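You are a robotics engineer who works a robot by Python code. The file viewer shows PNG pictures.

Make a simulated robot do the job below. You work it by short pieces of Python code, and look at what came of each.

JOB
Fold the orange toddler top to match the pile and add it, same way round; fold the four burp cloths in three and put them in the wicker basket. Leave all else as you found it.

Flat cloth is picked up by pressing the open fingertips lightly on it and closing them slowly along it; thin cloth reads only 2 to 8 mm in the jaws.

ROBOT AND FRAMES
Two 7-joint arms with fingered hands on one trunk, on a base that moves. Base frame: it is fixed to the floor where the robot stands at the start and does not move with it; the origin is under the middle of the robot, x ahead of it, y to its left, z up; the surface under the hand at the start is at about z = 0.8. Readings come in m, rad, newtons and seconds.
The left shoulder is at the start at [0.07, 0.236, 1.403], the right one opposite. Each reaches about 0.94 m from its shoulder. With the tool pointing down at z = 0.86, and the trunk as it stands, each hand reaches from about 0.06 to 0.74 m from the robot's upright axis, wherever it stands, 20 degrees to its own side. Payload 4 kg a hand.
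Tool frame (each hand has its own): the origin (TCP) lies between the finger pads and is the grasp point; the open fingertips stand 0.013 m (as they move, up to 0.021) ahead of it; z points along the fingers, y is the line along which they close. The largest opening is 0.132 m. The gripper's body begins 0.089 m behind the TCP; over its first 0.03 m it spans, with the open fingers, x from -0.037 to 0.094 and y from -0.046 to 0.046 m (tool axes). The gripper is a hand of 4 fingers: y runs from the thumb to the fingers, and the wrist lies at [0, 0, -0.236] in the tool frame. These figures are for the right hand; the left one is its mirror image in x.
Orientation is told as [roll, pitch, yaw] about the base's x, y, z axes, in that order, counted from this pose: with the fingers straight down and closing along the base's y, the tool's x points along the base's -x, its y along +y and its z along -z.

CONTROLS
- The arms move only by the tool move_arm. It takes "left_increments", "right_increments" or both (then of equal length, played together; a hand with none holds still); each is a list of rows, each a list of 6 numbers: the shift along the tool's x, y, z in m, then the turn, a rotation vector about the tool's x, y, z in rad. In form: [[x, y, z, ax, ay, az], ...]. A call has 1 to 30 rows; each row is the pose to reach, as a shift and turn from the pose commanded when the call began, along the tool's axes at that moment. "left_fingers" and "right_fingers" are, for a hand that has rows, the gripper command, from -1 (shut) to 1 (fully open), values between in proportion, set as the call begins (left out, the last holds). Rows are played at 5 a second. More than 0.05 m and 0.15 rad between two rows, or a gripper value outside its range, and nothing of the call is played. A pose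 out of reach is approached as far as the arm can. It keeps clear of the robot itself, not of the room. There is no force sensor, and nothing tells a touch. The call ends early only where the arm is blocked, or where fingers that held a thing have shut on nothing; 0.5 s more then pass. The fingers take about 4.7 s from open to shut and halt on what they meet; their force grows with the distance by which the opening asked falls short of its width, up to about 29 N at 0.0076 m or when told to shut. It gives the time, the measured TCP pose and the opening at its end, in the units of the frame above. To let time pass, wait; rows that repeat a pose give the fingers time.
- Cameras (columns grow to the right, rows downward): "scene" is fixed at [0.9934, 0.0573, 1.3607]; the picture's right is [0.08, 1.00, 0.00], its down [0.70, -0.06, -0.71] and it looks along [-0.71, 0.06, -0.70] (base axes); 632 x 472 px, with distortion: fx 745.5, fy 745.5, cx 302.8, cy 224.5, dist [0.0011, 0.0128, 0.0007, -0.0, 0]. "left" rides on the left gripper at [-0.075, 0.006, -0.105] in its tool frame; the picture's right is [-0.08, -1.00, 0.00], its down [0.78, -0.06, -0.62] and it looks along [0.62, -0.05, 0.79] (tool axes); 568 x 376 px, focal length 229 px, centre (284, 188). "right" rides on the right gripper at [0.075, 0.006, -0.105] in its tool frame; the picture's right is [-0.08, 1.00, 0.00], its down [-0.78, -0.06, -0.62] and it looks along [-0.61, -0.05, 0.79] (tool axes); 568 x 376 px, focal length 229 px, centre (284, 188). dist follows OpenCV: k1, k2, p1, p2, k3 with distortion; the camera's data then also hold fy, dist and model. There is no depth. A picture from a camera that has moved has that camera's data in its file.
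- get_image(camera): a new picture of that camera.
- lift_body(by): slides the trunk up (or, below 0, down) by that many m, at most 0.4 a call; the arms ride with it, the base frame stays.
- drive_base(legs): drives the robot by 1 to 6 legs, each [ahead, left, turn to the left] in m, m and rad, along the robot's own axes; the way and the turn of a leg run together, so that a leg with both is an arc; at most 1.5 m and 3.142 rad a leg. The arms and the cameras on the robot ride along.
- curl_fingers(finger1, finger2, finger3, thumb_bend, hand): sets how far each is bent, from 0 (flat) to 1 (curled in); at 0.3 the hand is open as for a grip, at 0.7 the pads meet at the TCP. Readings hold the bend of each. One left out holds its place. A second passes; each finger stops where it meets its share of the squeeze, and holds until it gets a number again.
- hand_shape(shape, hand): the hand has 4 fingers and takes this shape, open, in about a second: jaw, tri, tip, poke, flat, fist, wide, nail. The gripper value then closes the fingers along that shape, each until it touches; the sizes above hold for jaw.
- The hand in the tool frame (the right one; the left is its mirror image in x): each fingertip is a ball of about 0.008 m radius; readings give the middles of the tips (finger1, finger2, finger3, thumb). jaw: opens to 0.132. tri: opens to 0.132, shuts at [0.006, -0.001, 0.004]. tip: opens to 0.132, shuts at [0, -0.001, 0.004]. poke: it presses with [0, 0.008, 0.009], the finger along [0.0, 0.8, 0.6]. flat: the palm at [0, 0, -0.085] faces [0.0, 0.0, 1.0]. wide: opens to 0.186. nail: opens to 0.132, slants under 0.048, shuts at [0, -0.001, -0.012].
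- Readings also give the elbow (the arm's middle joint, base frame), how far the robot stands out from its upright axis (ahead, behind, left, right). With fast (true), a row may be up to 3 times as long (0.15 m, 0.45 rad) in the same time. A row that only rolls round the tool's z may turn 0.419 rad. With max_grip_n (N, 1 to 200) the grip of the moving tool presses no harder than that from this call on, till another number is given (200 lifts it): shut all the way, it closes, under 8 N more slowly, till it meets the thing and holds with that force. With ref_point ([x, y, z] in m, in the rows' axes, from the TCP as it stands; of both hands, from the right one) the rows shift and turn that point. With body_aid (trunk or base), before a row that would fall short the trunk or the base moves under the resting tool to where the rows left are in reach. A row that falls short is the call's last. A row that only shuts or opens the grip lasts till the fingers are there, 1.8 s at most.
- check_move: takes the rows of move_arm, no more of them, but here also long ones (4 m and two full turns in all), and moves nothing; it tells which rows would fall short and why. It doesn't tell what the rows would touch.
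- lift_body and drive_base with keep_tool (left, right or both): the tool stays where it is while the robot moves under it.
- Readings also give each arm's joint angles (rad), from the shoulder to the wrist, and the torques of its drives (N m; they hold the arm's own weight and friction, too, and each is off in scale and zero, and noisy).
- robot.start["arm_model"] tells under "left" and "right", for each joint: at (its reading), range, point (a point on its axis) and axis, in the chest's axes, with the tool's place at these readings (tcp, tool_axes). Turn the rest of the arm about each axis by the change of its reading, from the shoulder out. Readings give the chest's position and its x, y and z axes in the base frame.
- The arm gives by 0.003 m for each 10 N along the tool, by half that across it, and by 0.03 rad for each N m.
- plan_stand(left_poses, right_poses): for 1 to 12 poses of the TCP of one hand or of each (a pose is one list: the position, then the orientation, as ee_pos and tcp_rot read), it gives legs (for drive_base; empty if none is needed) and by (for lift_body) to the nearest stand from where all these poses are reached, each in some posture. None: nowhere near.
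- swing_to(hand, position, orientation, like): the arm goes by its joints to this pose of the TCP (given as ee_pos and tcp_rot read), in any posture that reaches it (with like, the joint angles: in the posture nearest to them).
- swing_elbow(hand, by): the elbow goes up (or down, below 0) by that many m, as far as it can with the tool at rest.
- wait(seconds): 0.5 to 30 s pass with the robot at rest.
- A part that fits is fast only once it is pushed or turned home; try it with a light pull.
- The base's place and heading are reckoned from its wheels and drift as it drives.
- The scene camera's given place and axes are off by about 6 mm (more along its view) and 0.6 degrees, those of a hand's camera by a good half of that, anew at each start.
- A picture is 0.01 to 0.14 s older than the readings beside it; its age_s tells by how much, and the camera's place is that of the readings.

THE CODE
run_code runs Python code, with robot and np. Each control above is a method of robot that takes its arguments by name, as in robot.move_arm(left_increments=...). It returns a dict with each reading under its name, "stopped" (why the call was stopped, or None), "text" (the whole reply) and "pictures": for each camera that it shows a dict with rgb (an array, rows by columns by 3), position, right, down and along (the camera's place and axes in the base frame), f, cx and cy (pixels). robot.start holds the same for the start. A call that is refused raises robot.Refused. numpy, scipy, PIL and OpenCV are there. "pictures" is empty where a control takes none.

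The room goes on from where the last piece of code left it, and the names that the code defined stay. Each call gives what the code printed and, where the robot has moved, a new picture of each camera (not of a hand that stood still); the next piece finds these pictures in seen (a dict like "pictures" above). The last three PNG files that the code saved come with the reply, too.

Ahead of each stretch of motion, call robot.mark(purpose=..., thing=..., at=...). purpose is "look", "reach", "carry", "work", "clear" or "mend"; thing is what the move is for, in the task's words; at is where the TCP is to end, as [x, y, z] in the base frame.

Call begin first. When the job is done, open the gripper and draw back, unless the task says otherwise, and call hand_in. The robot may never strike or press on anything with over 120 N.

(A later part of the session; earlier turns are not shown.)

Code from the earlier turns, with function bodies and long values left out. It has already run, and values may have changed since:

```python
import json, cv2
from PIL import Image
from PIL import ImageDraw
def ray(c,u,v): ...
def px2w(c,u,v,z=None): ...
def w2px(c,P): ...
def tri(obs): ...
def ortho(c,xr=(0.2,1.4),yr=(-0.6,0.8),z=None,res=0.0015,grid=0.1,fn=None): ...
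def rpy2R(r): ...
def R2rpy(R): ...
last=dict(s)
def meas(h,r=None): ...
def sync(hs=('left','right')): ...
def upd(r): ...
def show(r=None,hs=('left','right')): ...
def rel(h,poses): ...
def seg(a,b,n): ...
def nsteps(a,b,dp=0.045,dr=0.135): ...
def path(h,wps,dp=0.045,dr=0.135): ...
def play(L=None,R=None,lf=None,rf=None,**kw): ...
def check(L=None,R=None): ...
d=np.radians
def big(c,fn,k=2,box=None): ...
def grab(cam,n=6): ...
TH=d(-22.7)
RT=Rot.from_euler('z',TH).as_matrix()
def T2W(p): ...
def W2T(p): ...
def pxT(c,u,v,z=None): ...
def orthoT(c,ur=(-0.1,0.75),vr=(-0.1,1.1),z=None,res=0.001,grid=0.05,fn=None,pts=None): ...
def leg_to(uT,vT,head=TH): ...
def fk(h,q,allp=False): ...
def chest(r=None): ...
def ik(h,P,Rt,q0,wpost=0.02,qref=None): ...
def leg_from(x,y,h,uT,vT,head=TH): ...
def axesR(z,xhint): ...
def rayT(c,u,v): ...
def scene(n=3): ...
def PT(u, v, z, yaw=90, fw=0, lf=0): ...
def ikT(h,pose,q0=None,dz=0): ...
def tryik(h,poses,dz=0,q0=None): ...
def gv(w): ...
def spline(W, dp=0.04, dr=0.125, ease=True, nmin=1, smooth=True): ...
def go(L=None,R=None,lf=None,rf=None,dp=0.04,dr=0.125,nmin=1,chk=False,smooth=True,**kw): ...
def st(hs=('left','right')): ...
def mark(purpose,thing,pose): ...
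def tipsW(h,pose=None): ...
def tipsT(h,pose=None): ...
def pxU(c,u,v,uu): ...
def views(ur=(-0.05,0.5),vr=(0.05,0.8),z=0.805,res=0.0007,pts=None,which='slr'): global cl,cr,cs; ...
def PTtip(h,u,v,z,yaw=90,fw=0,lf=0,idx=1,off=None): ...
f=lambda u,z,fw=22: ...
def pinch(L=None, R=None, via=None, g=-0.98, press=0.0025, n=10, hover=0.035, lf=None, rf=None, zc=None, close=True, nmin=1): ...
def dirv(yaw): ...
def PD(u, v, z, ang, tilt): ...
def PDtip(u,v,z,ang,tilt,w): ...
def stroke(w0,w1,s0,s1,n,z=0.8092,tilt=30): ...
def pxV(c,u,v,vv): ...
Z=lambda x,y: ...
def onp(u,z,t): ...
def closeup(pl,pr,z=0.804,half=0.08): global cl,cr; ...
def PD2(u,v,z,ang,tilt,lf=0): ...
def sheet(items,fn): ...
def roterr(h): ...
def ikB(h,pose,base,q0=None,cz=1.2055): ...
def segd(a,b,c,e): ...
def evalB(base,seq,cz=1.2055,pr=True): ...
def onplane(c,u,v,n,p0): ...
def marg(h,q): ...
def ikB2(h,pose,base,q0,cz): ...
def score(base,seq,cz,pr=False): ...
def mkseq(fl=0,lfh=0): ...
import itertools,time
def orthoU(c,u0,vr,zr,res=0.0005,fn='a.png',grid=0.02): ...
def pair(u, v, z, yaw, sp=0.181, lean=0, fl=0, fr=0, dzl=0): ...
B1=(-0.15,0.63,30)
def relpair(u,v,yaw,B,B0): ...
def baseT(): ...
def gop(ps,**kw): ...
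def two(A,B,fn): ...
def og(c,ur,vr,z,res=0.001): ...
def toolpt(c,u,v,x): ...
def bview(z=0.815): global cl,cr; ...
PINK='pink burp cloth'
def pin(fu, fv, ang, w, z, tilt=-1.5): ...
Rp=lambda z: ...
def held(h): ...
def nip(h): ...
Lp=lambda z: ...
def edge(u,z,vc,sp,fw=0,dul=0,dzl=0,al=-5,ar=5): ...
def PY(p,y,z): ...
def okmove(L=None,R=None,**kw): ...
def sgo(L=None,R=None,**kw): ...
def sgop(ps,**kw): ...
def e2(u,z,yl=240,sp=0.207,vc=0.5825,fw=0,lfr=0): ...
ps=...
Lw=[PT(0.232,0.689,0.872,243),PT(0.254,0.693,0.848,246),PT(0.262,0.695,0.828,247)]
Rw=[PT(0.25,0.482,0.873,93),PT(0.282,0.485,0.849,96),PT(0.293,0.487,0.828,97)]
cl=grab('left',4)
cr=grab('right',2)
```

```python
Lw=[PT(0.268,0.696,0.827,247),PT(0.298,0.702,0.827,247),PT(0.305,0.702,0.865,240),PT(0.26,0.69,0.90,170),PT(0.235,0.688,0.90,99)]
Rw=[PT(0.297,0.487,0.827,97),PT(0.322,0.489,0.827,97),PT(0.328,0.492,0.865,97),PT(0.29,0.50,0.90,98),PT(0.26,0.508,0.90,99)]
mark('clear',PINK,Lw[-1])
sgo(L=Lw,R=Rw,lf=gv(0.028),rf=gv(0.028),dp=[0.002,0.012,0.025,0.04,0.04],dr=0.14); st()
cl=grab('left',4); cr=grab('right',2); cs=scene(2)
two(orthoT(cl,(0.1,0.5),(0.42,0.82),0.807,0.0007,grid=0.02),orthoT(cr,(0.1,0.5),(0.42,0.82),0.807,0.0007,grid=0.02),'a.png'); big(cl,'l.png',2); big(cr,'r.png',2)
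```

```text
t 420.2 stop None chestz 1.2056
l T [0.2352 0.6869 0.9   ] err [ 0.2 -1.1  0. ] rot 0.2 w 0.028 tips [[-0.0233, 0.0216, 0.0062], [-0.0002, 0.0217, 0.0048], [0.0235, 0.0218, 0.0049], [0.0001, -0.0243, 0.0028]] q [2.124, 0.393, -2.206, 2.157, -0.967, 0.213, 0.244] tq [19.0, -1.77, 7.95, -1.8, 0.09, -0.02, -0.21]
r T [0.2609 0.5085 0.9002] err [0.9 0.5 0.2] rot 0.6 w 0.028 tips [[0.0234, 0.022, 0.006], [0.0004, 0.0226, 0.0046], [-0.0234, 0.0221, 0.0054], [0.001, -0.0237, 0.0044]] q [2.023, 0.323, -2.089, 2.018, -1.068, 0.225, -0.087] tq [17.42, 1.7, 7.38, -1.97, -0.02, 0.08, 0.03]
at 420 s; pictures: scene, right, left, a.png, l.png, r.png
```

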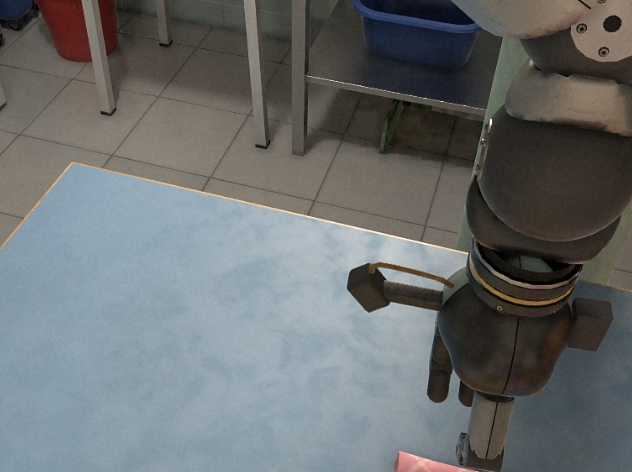

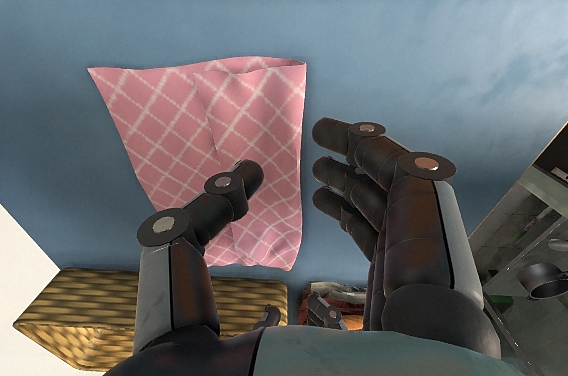

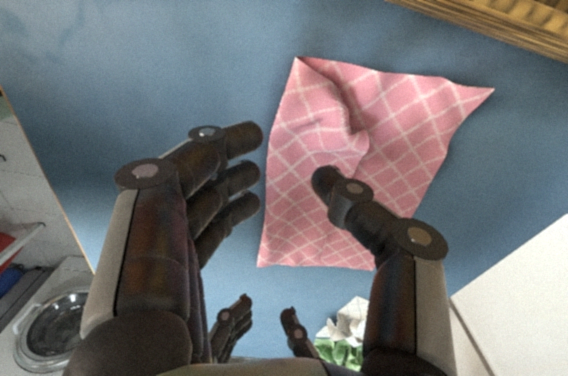

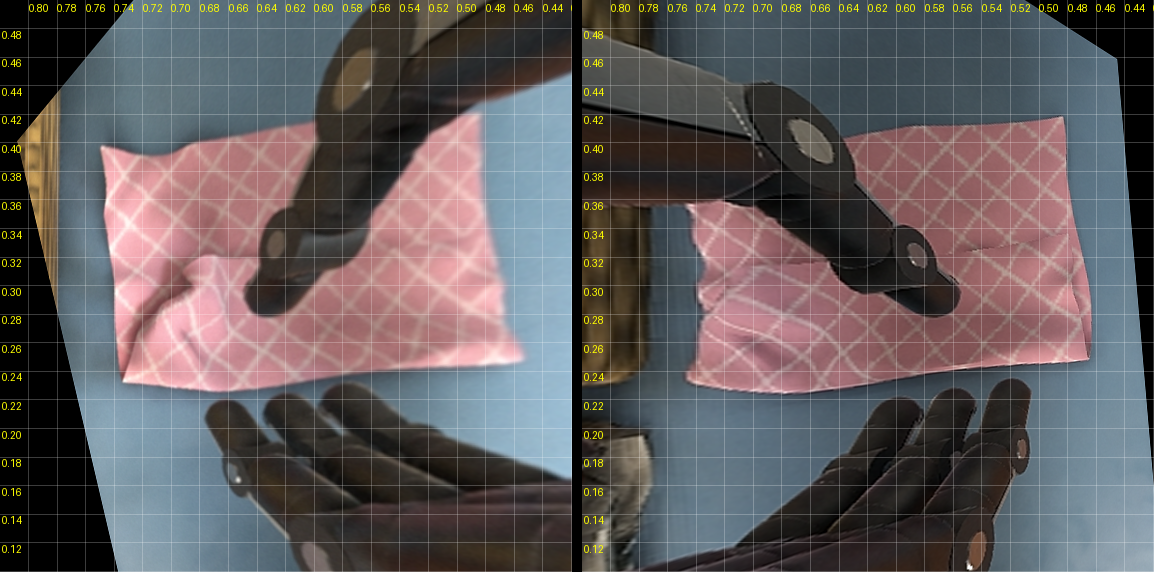

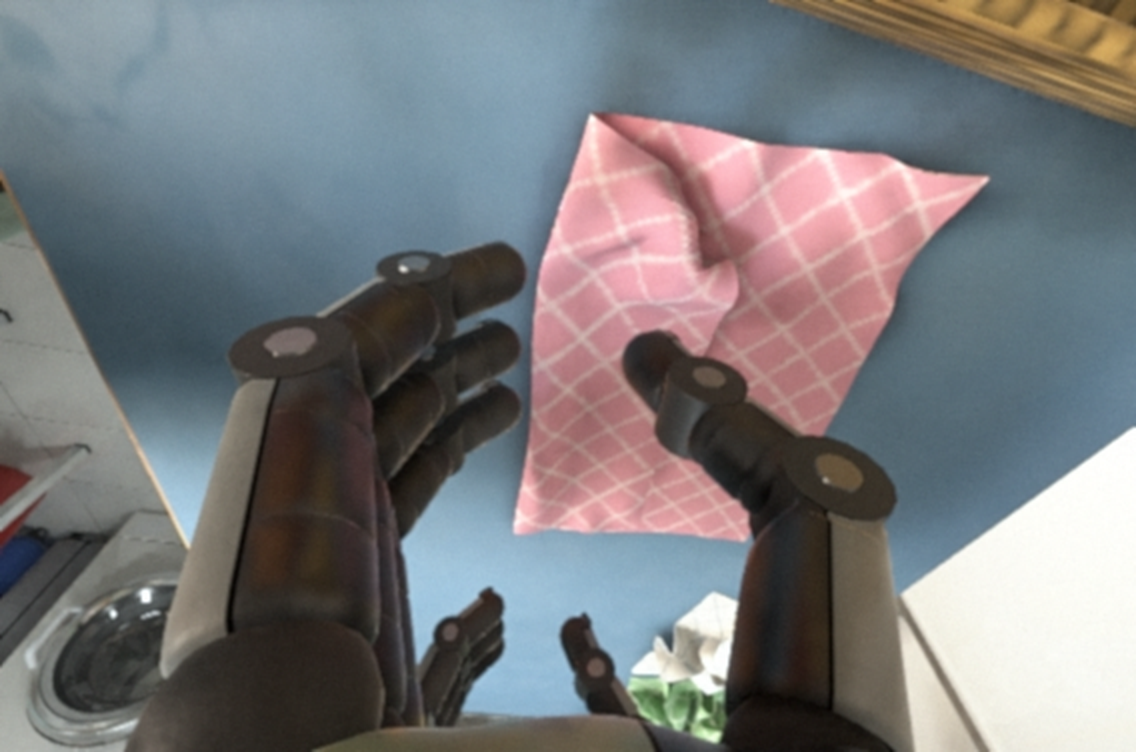

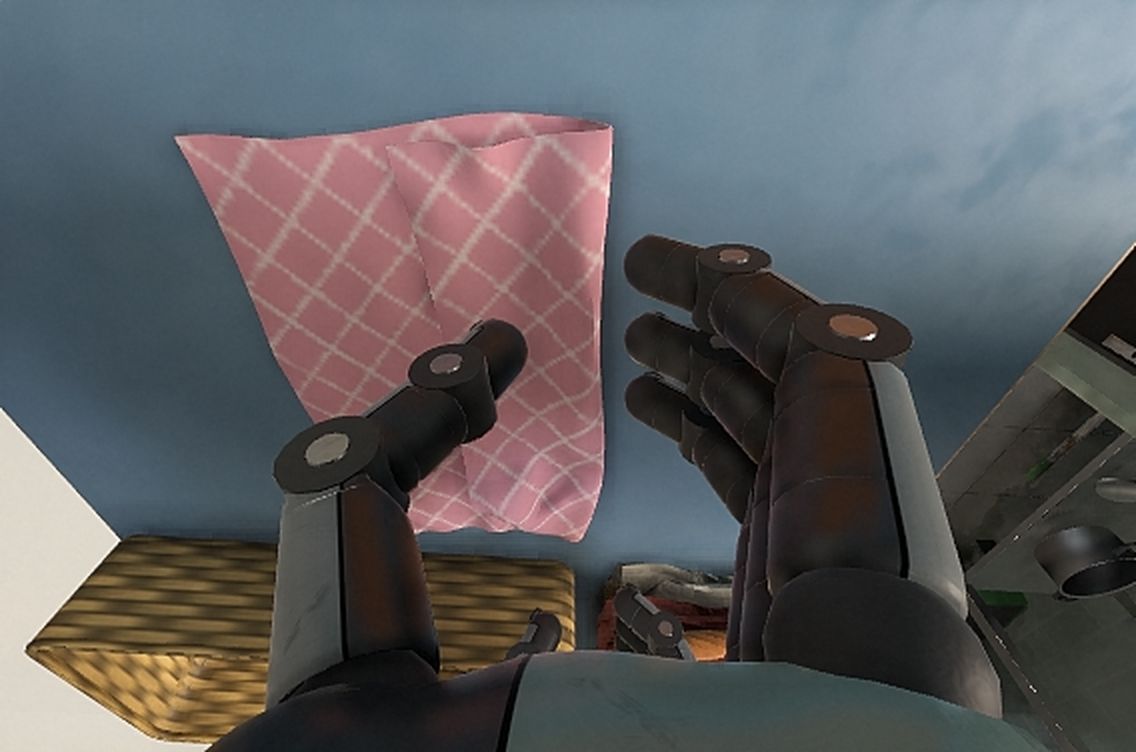

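```python
def clamp(nl,nr,yl,yr,thing,zl=0.8145,zr=0.8135,a0=0.006):
    def at(n,y,a,z): return PT(n[0]+a*np.cos(d(y-90)),n[1]+a*np.sin(d(y-90)),z,y)
    Lg,Rg=at(nl,yl,a0,zl),at(nr,yr,a0,zr); mark('reach',thing,Lg)
    sgo(L=[at(nl,yl,a0,0.845),Lg],R=[at(nr,yr,a0,0.845),Rg],dp=[0.035,0.015])
    Le,Re=at(nl,yl,a0+0.012,zl+0.0005),at(nr,yr,a0+0.012,zr+0.0005)
    play(L=seg(Lg,Le,5)+[Le],R=seg(Rg,Re,5)+[Re],lf=-0.98,rf=-0.98,max_grip_n=15)
    print('held',held('left'),held('right'))
def ease():
    for h in ('right','left'):
        upd(robot.curl_fingers(finger1=0.68,finger3=0.68,hand=h)); print(h,held(h),last[h+'_fingertips'])
clamp((0.226,0.689),(0.245,0.510),92,95,PINK)
cl=grab('left',2); cr=grab('right',1); big(cl,'l.png',2); big(cr,'r.png',2)
```

```text
held 0.0169 0.0179
at 424 s; pictures: scene, right, left, l.png, r.png
```

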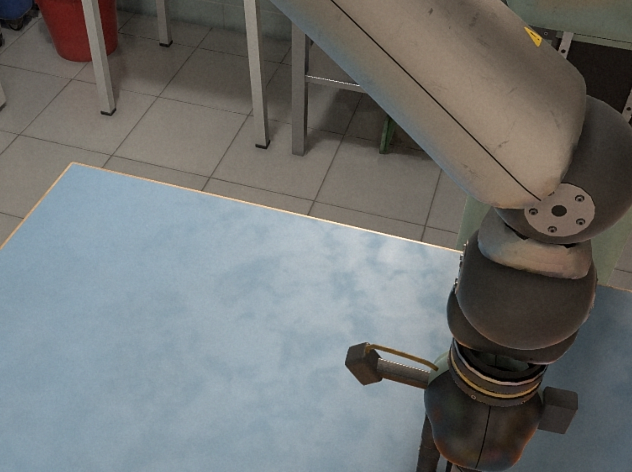

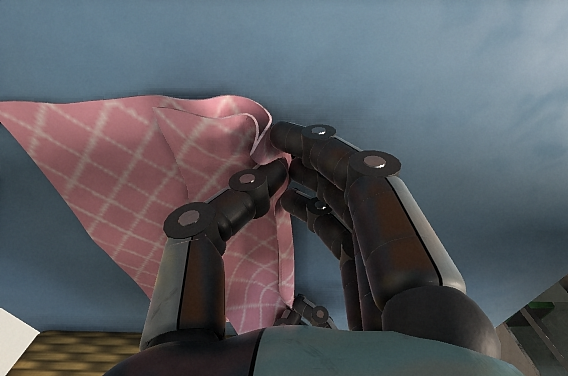

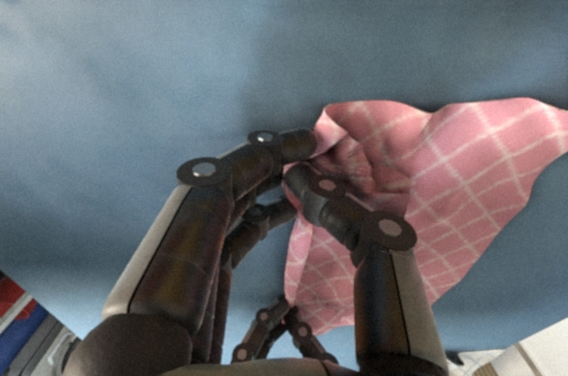

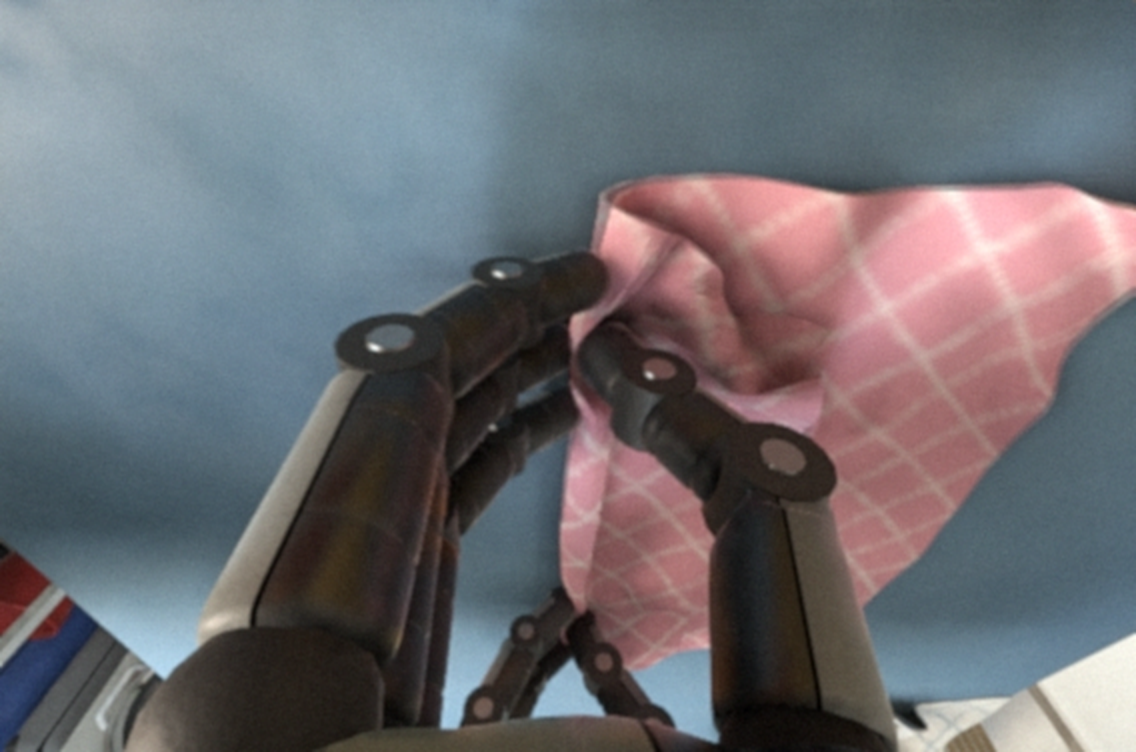

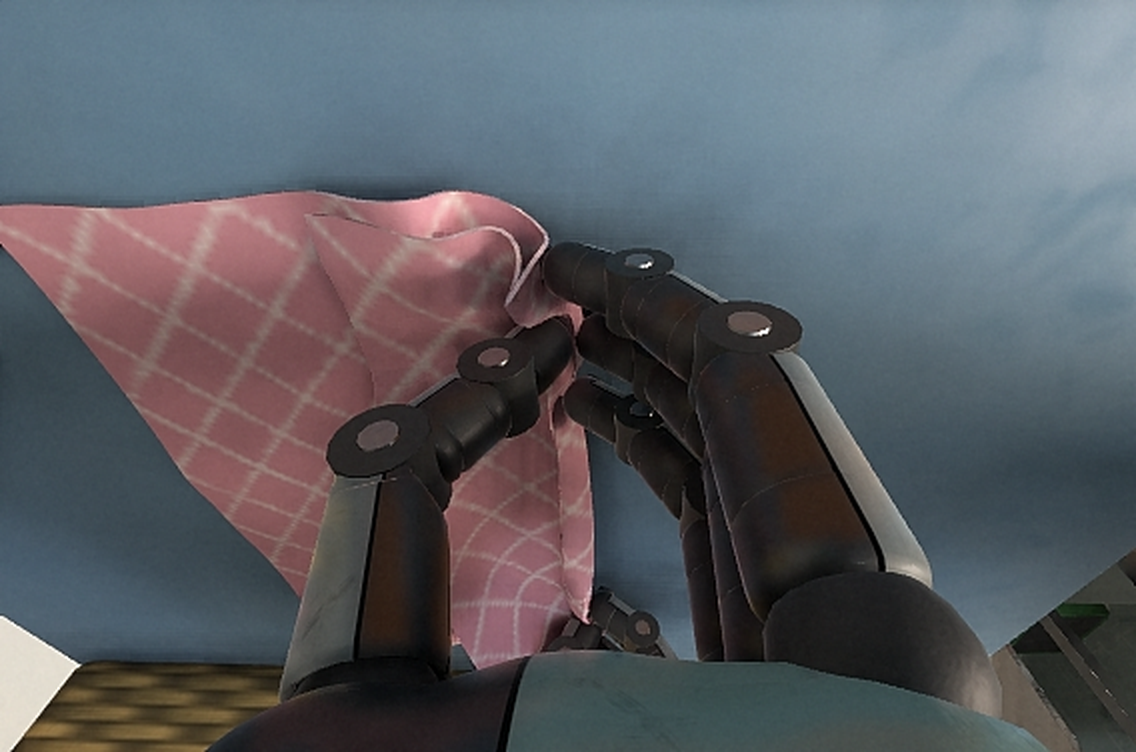

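```python
ease()
ps=[pair(0.262,0.595,0.87,96,sp=0.181),pair(0.285,0.55,0.98,99,sp=0.181),pair(0.27,0.43,1.045,108,sp=0.181,lean=2,fl=1,fr=1)]
mark('carry',PINK,pair(0.412,0.91,0.84,180)[0])
sgop(ps,dp=0.03); print(held('left'),held('right'))
time.sleep(1.5); cl=grab('left',3); cr=grab('right',2); cs=scene(2); big(cl,'l.png',2); big(cr,'r.png',2); big(cs,'s.png',1.6)
```

```text
right 0.017 [[0.0231, 0.0087, 0.0045], [0.0006, 0.0104, 0.0068], [-0.0231, 0.0107, 0.0048], [-0.001, -0.0062, 0.0034]]
left 0.017 [[-0.0229, 0.0067, 0.0051], [0.0006, 0.0094, 0.0066], [0.0225, 0.0115, 0.0053], [0.0005, -0.0073, 0.0032]]
0.0166 0.0169
at 432 s; pictures: scene, right, left, l.png, r.png, s.png
```

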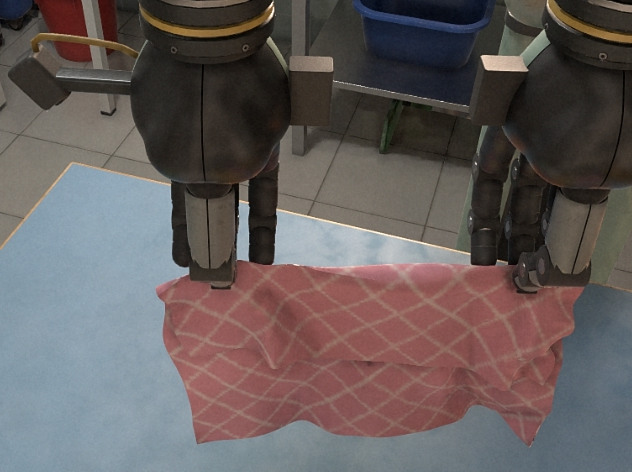

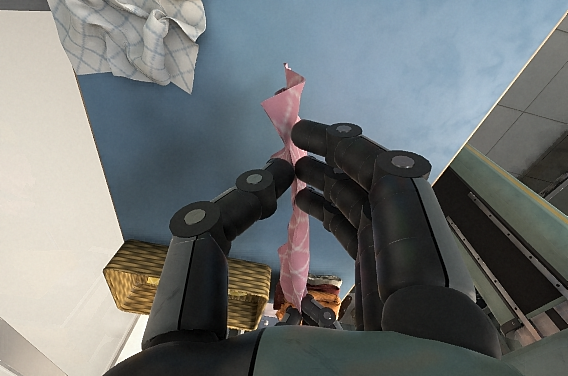

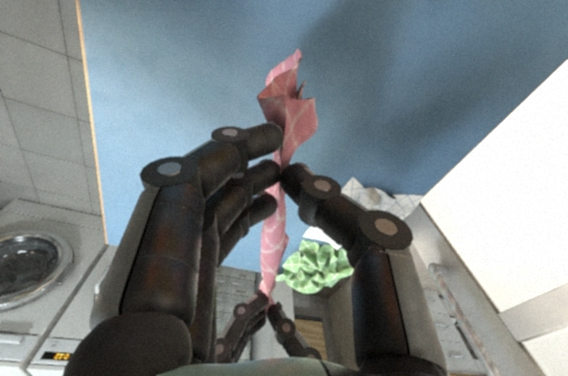

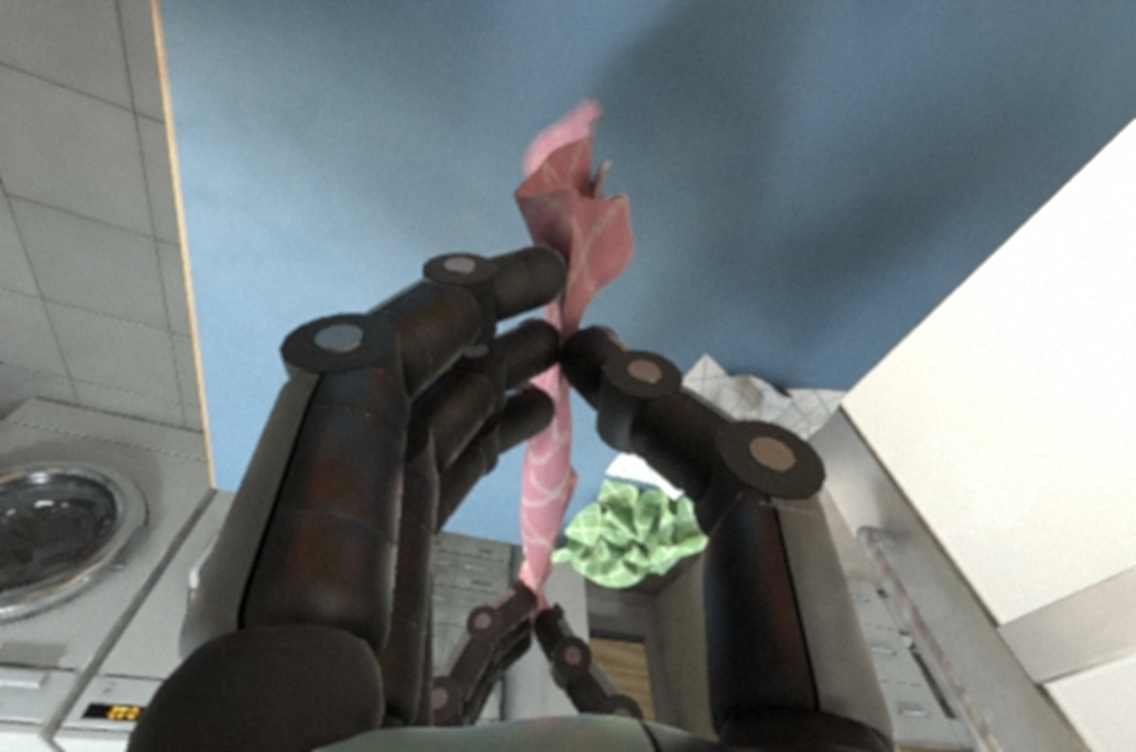

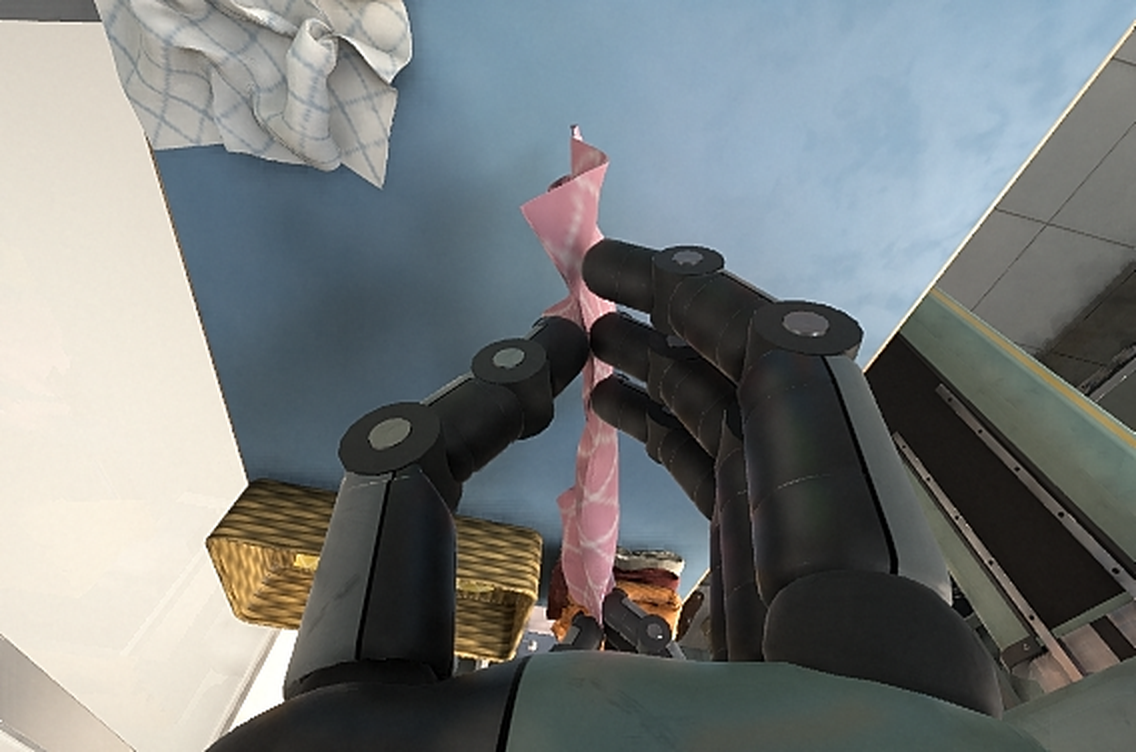

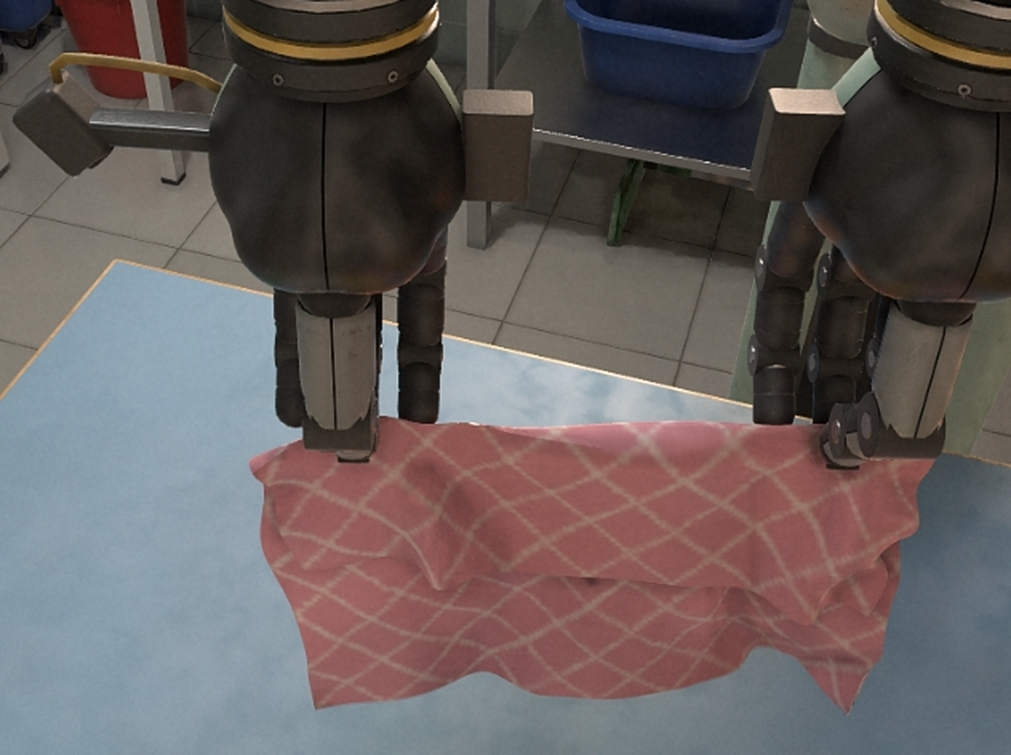

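```python
def orthoH(c,fn='a.png',res=0.0004):
    pl,pr=meas('left')[0],meas('right')[0]; m=(pl+pr)/2; e=(pl-pr); e[2]=0; e/=np.linalg.norm(e)
    zs=np.arange(0.04,-0.23,-res); ss=np.arange(-0.17,0.17,res); Z,S=np.meshgrid(zs,ss,indexing='ij')
    P=m+S[...,None]*e+Z[...,None]*np.array([0,0,1.]); uv=w2px(c,P).astype(np.float32)
    I=Image.fromarray(cv2.remap(c['rgb'],uv[...,0],uv[...,1],cv2.INTER_CUBIC)); D=ImageDraw.Draw(I,'RGBA')
    for z in np.arange(-0.22,0.04,0.02):
        r=(0.04-z)/res; D.line([(0,r),(I.width,r)],fill=(255,255,255,50)); D.text((2,r),f'{z:.2f}',fill=(255,255,0))
    for v in np.arange(-0.16,0.17,0.02):
        r=(v+0.17)/res; D.line([(r,0),(r,I.height)],fill=(255,255,255,50)); D.text((r,2),f'{v:.2f}',fill=(255,255,0))
    I.save(fn)
cs=scene(4); orthoH(cs); big(cs,'s.png',5,(450,260,610,460)); cl=grab('left',6); big(cl,'l.png',6,(230,30,350,180))
```

```text
at 432 s; pictures: a.png, s.png, l.png
```

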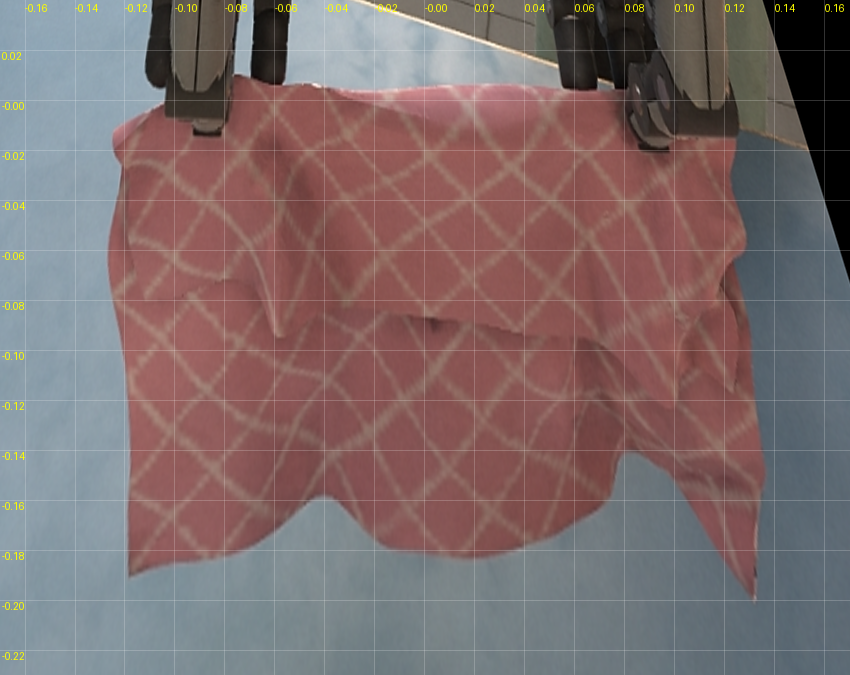

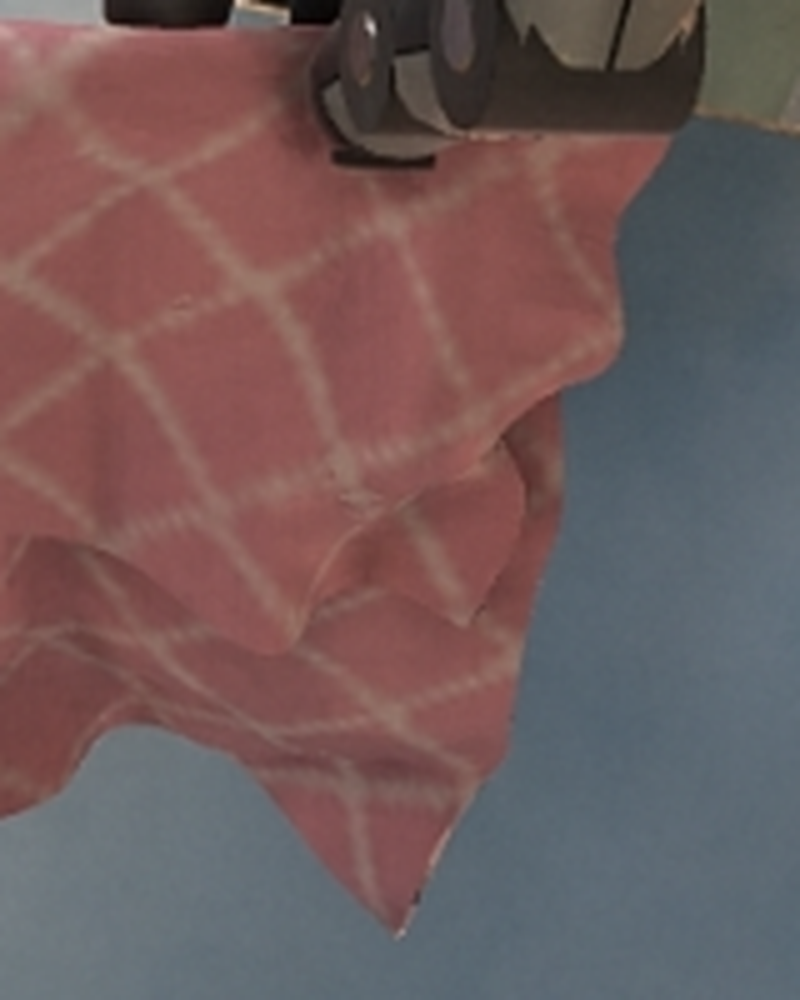

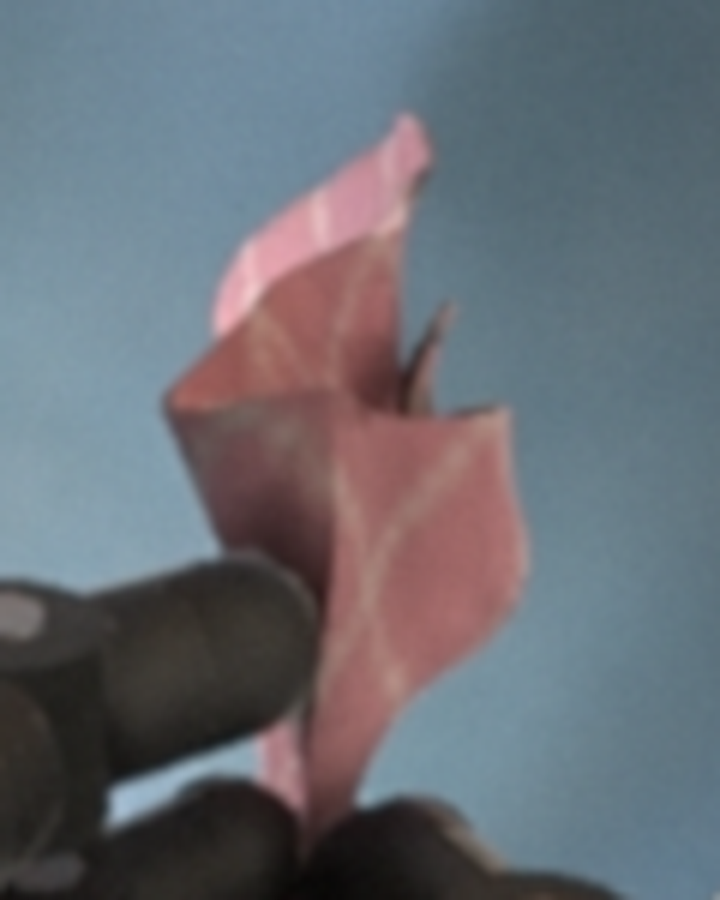

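```python
def tobasket(u0,v0,z0,y0,sp,dz,thing):
    u1,v1,y1=relpair(0.37,0.70,165,B1,baseT())
    ps=[pair(u0+(u1-u0)*t,v0+(v1-v0)*t,z0+(1.07-z0)*t,y0+(y1-y0)*t,sp=sp,lean=2+3*t,fl=1+3*t,fr=1+2*t) for t in (0.5,1)]
    sgop(ps,dp=0.035,dr=0.11)
    r=upd(robot.drive_base(legs=[leg_to(B1[0],B1[1],TH+d(B1[2]))])); sync(); print(r['stopped'],baseT()); assert not r['stopped']
    ps=[pair(0.385,0.75,1.098,170,sp,lean=8,fl=5,fr=4),pair(0.402,0.82,1.10,177,sp,lean=12,fl=7,fr=6),pair(0.413,0.90,1.065+dz/2,180,sp,lean=14,fl=7,fr=6),pair(0.413,0.925,1.02+dz,180,sp,lean=14,fl=7,fr=6)]
    sgop(ps,dp=0.025,dr=0.1); print(held('left'),held('right'))
tobasket(0.27,0.43,1.045,108,0.182,0.012,PINK)
time.sleep(1.5); bview(0.82)
```

```text
None (np.float64(-0.14560254903861997), np.float64(0.6287123568957877), np.float64(29.976563998161456))
0.0179 0.0169
at 442 s; pictures: scene, right, left, l.png, r.png, a.png
```

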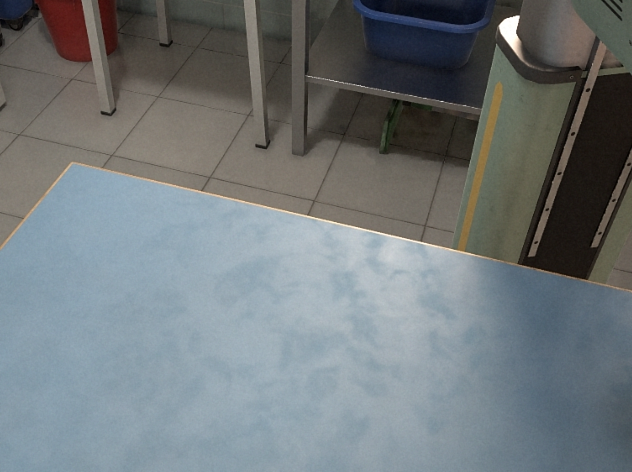

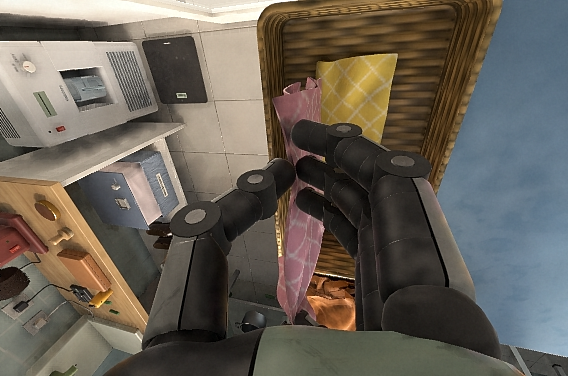

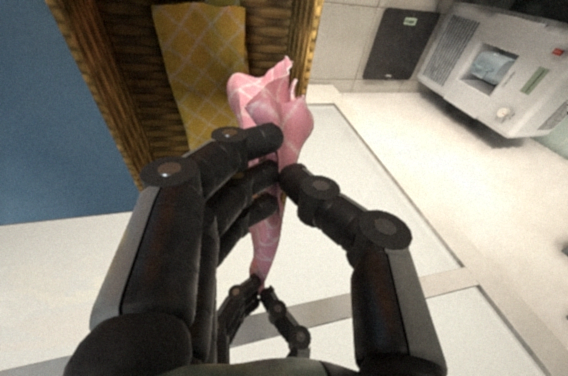

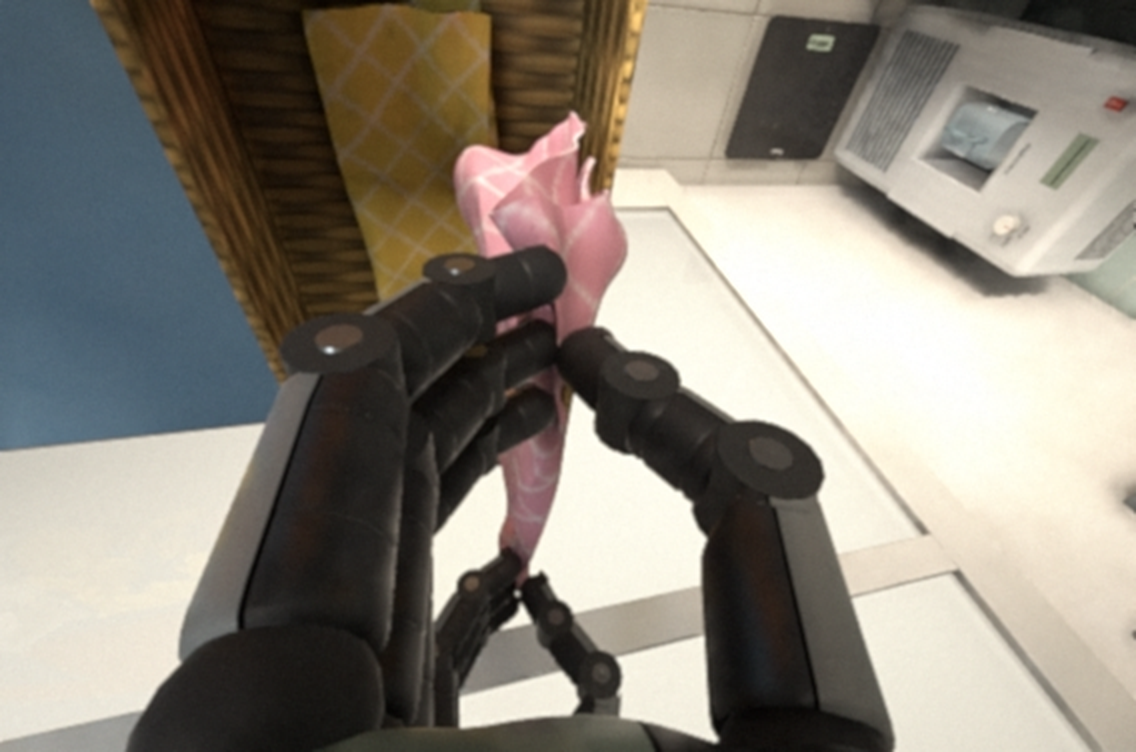

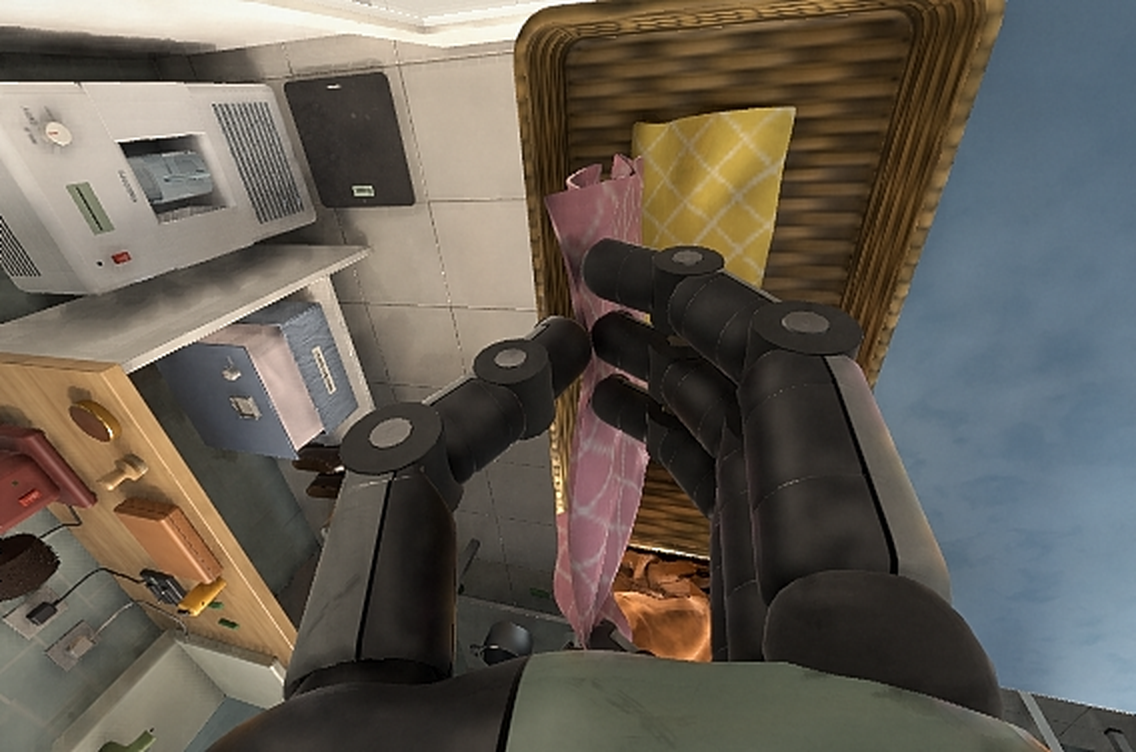

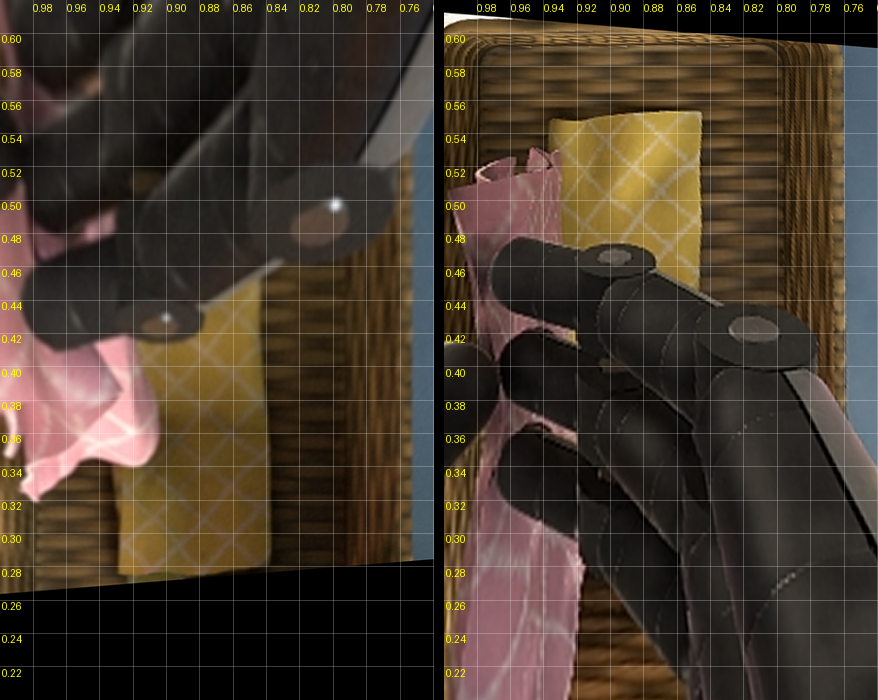

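```python
def lay1(dz,sp,thing,dv=0.0,fl=2,hem=0.935):
    ps=[pair(0.413,hem,1.004+dz,180,sp,lean=14,fl=fl,fr=6),pair(0.413,0.916+dv,0.987+dz,180,sp,lean=12,fl=fl,fr=6),pair(0.413,0.879+dv,0.951+dz,180,sp,lean=8,fl=fl,fr=6),pair(0.413,0.826+dv,0.895+dz,180,sp,lean=2,fl=fl,fr=5)]
    mark('work',thing,ps[-1][0]); sgop(ps,dp=0.013,dr=0.1); print(held('left'),held('right'))
print(score(baseT(),[pair(0.413,0.935,1.016,180,0.184,lean=14,fl=2,fr=6)],1.205,True))
lay1(0.011,0.184,PINK); bview(0.82)
```

```text
L [ 2.28 -0.04 -2.22  1.58 -1.12  0.55  0.97] el [0.06 0.97 1.42]  R [ 2.03  0.11 -2.22  1.06 -0.97  0.59 -1.55] el [0.32 0.61 1.34] d 0.132
(np.float64(0.34), np.float64(0.35), np.float64(0.132), np.float64(0.0))
0.0179 0.0169
at 445 s; pictures: scene, right, left, l.png, r.png, a.png
```

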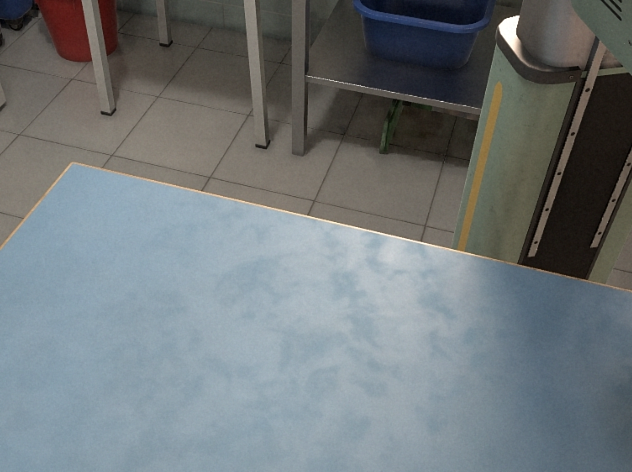

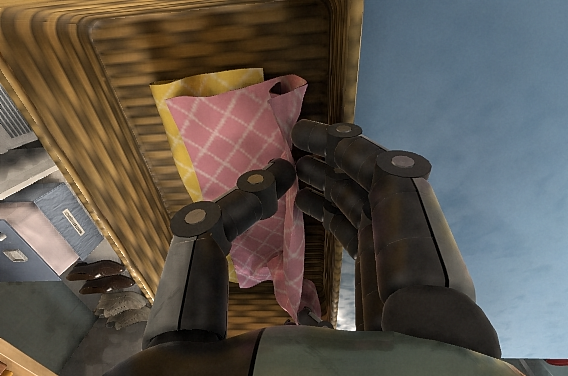

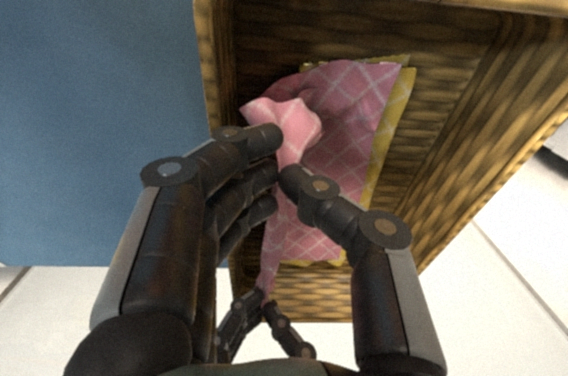

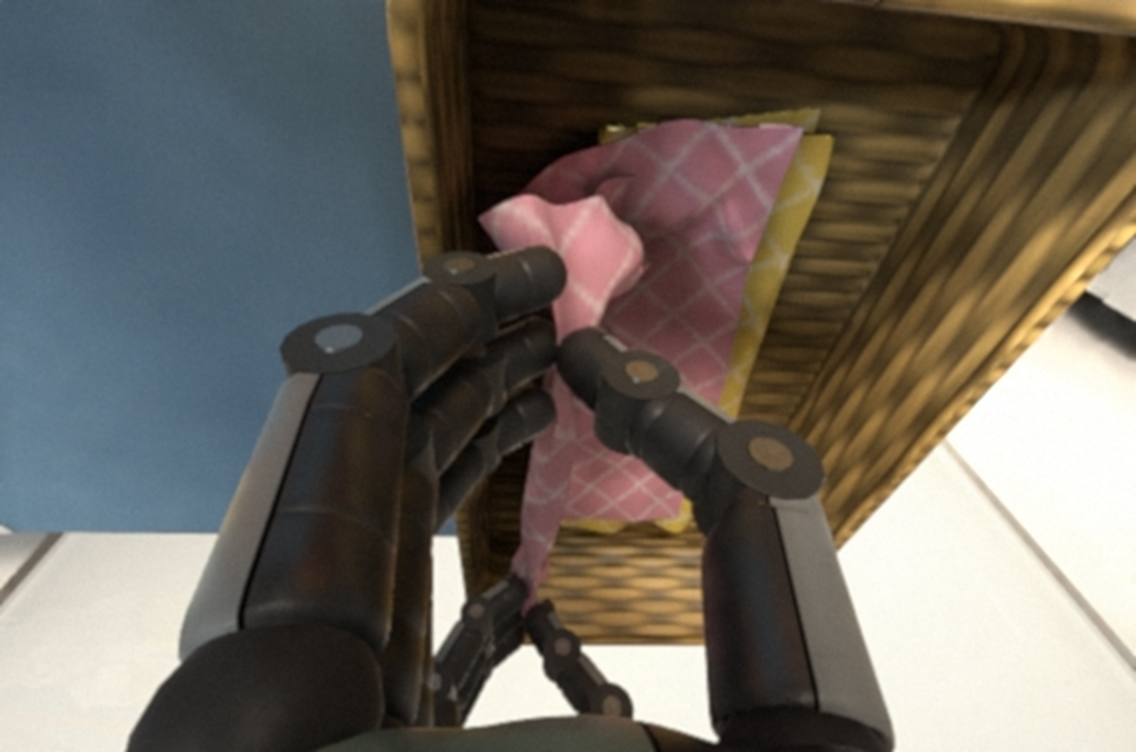

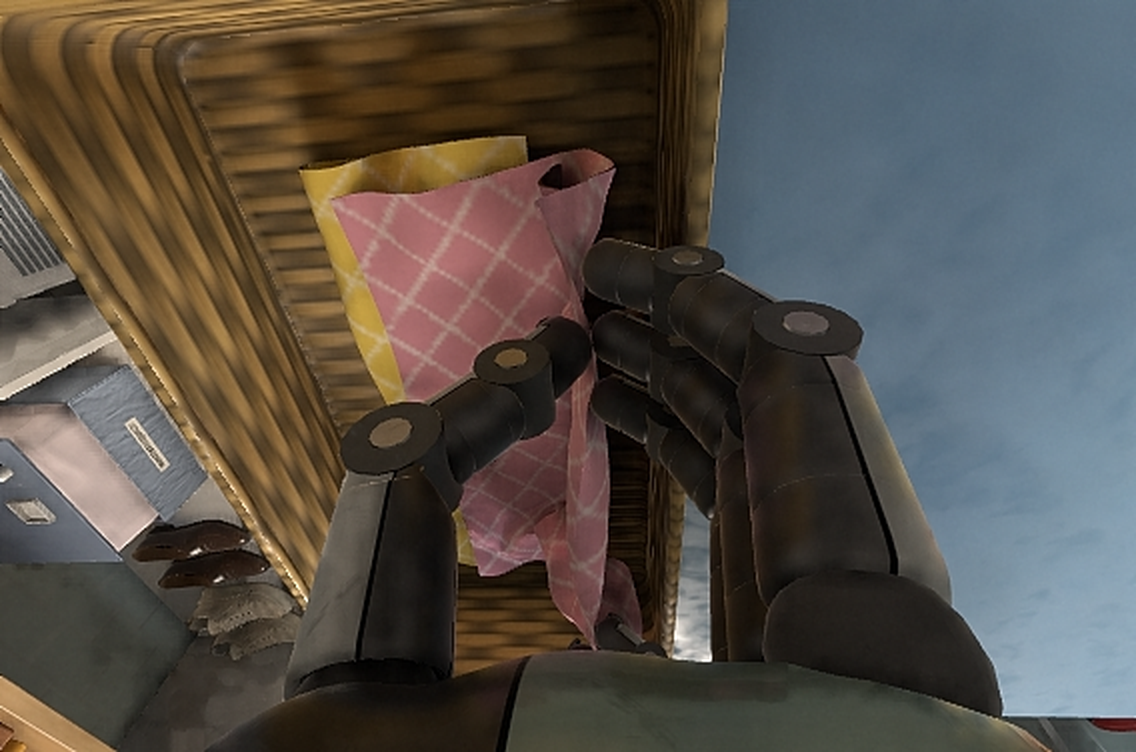

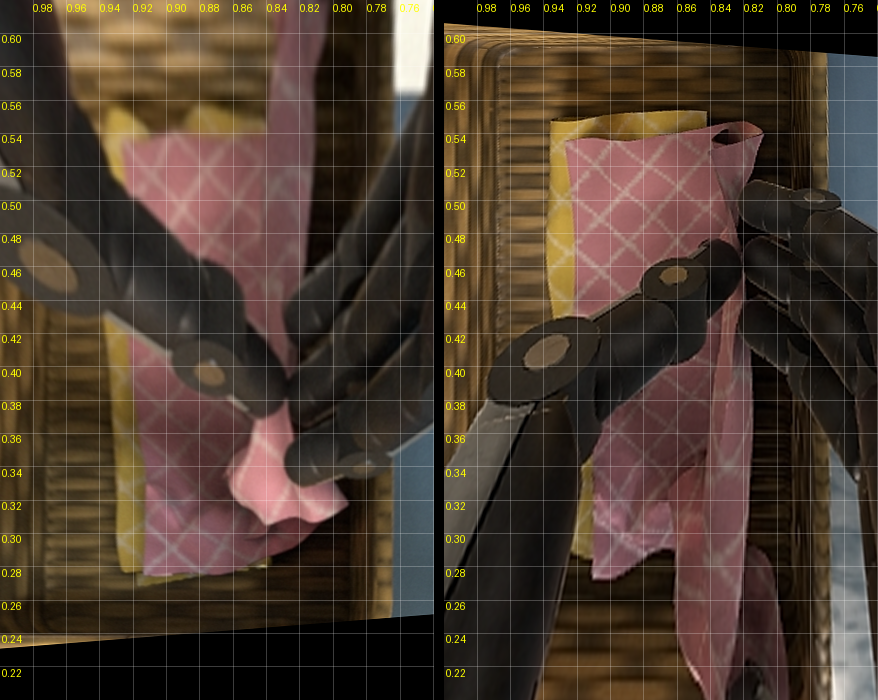

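```python
def sh(p,dv=0,du=0,dz=0): return (p[0]+RT@np.array([du,dv,dz]),p[1])
def lay2(dz,sp,hl,hr,v0=0.826):
    out=[]
    for t,z,ln in((0.40,0.890,4),(0.745,0.869,6),(0.945,0.844,7),(1,0.830,7)):
        a=pair(0.413,v0,z+dz,180,sp,lean=ln,fl=2,fr=4)
        out.append([sh(a[0],(hl-0.014-v0)*t),sh(a[1],(hr-0.014-v0)*t)])
    sgop(out,dp=0.016,dr=0.1); print(held('left'),held('right'))
lay2(0.012,0.184,0.914,0.924); bview(0.825)
```

```text
0.0179 0.0169
at 447 s; pictures: scene, right, left, l.png, r.png, a.png
```

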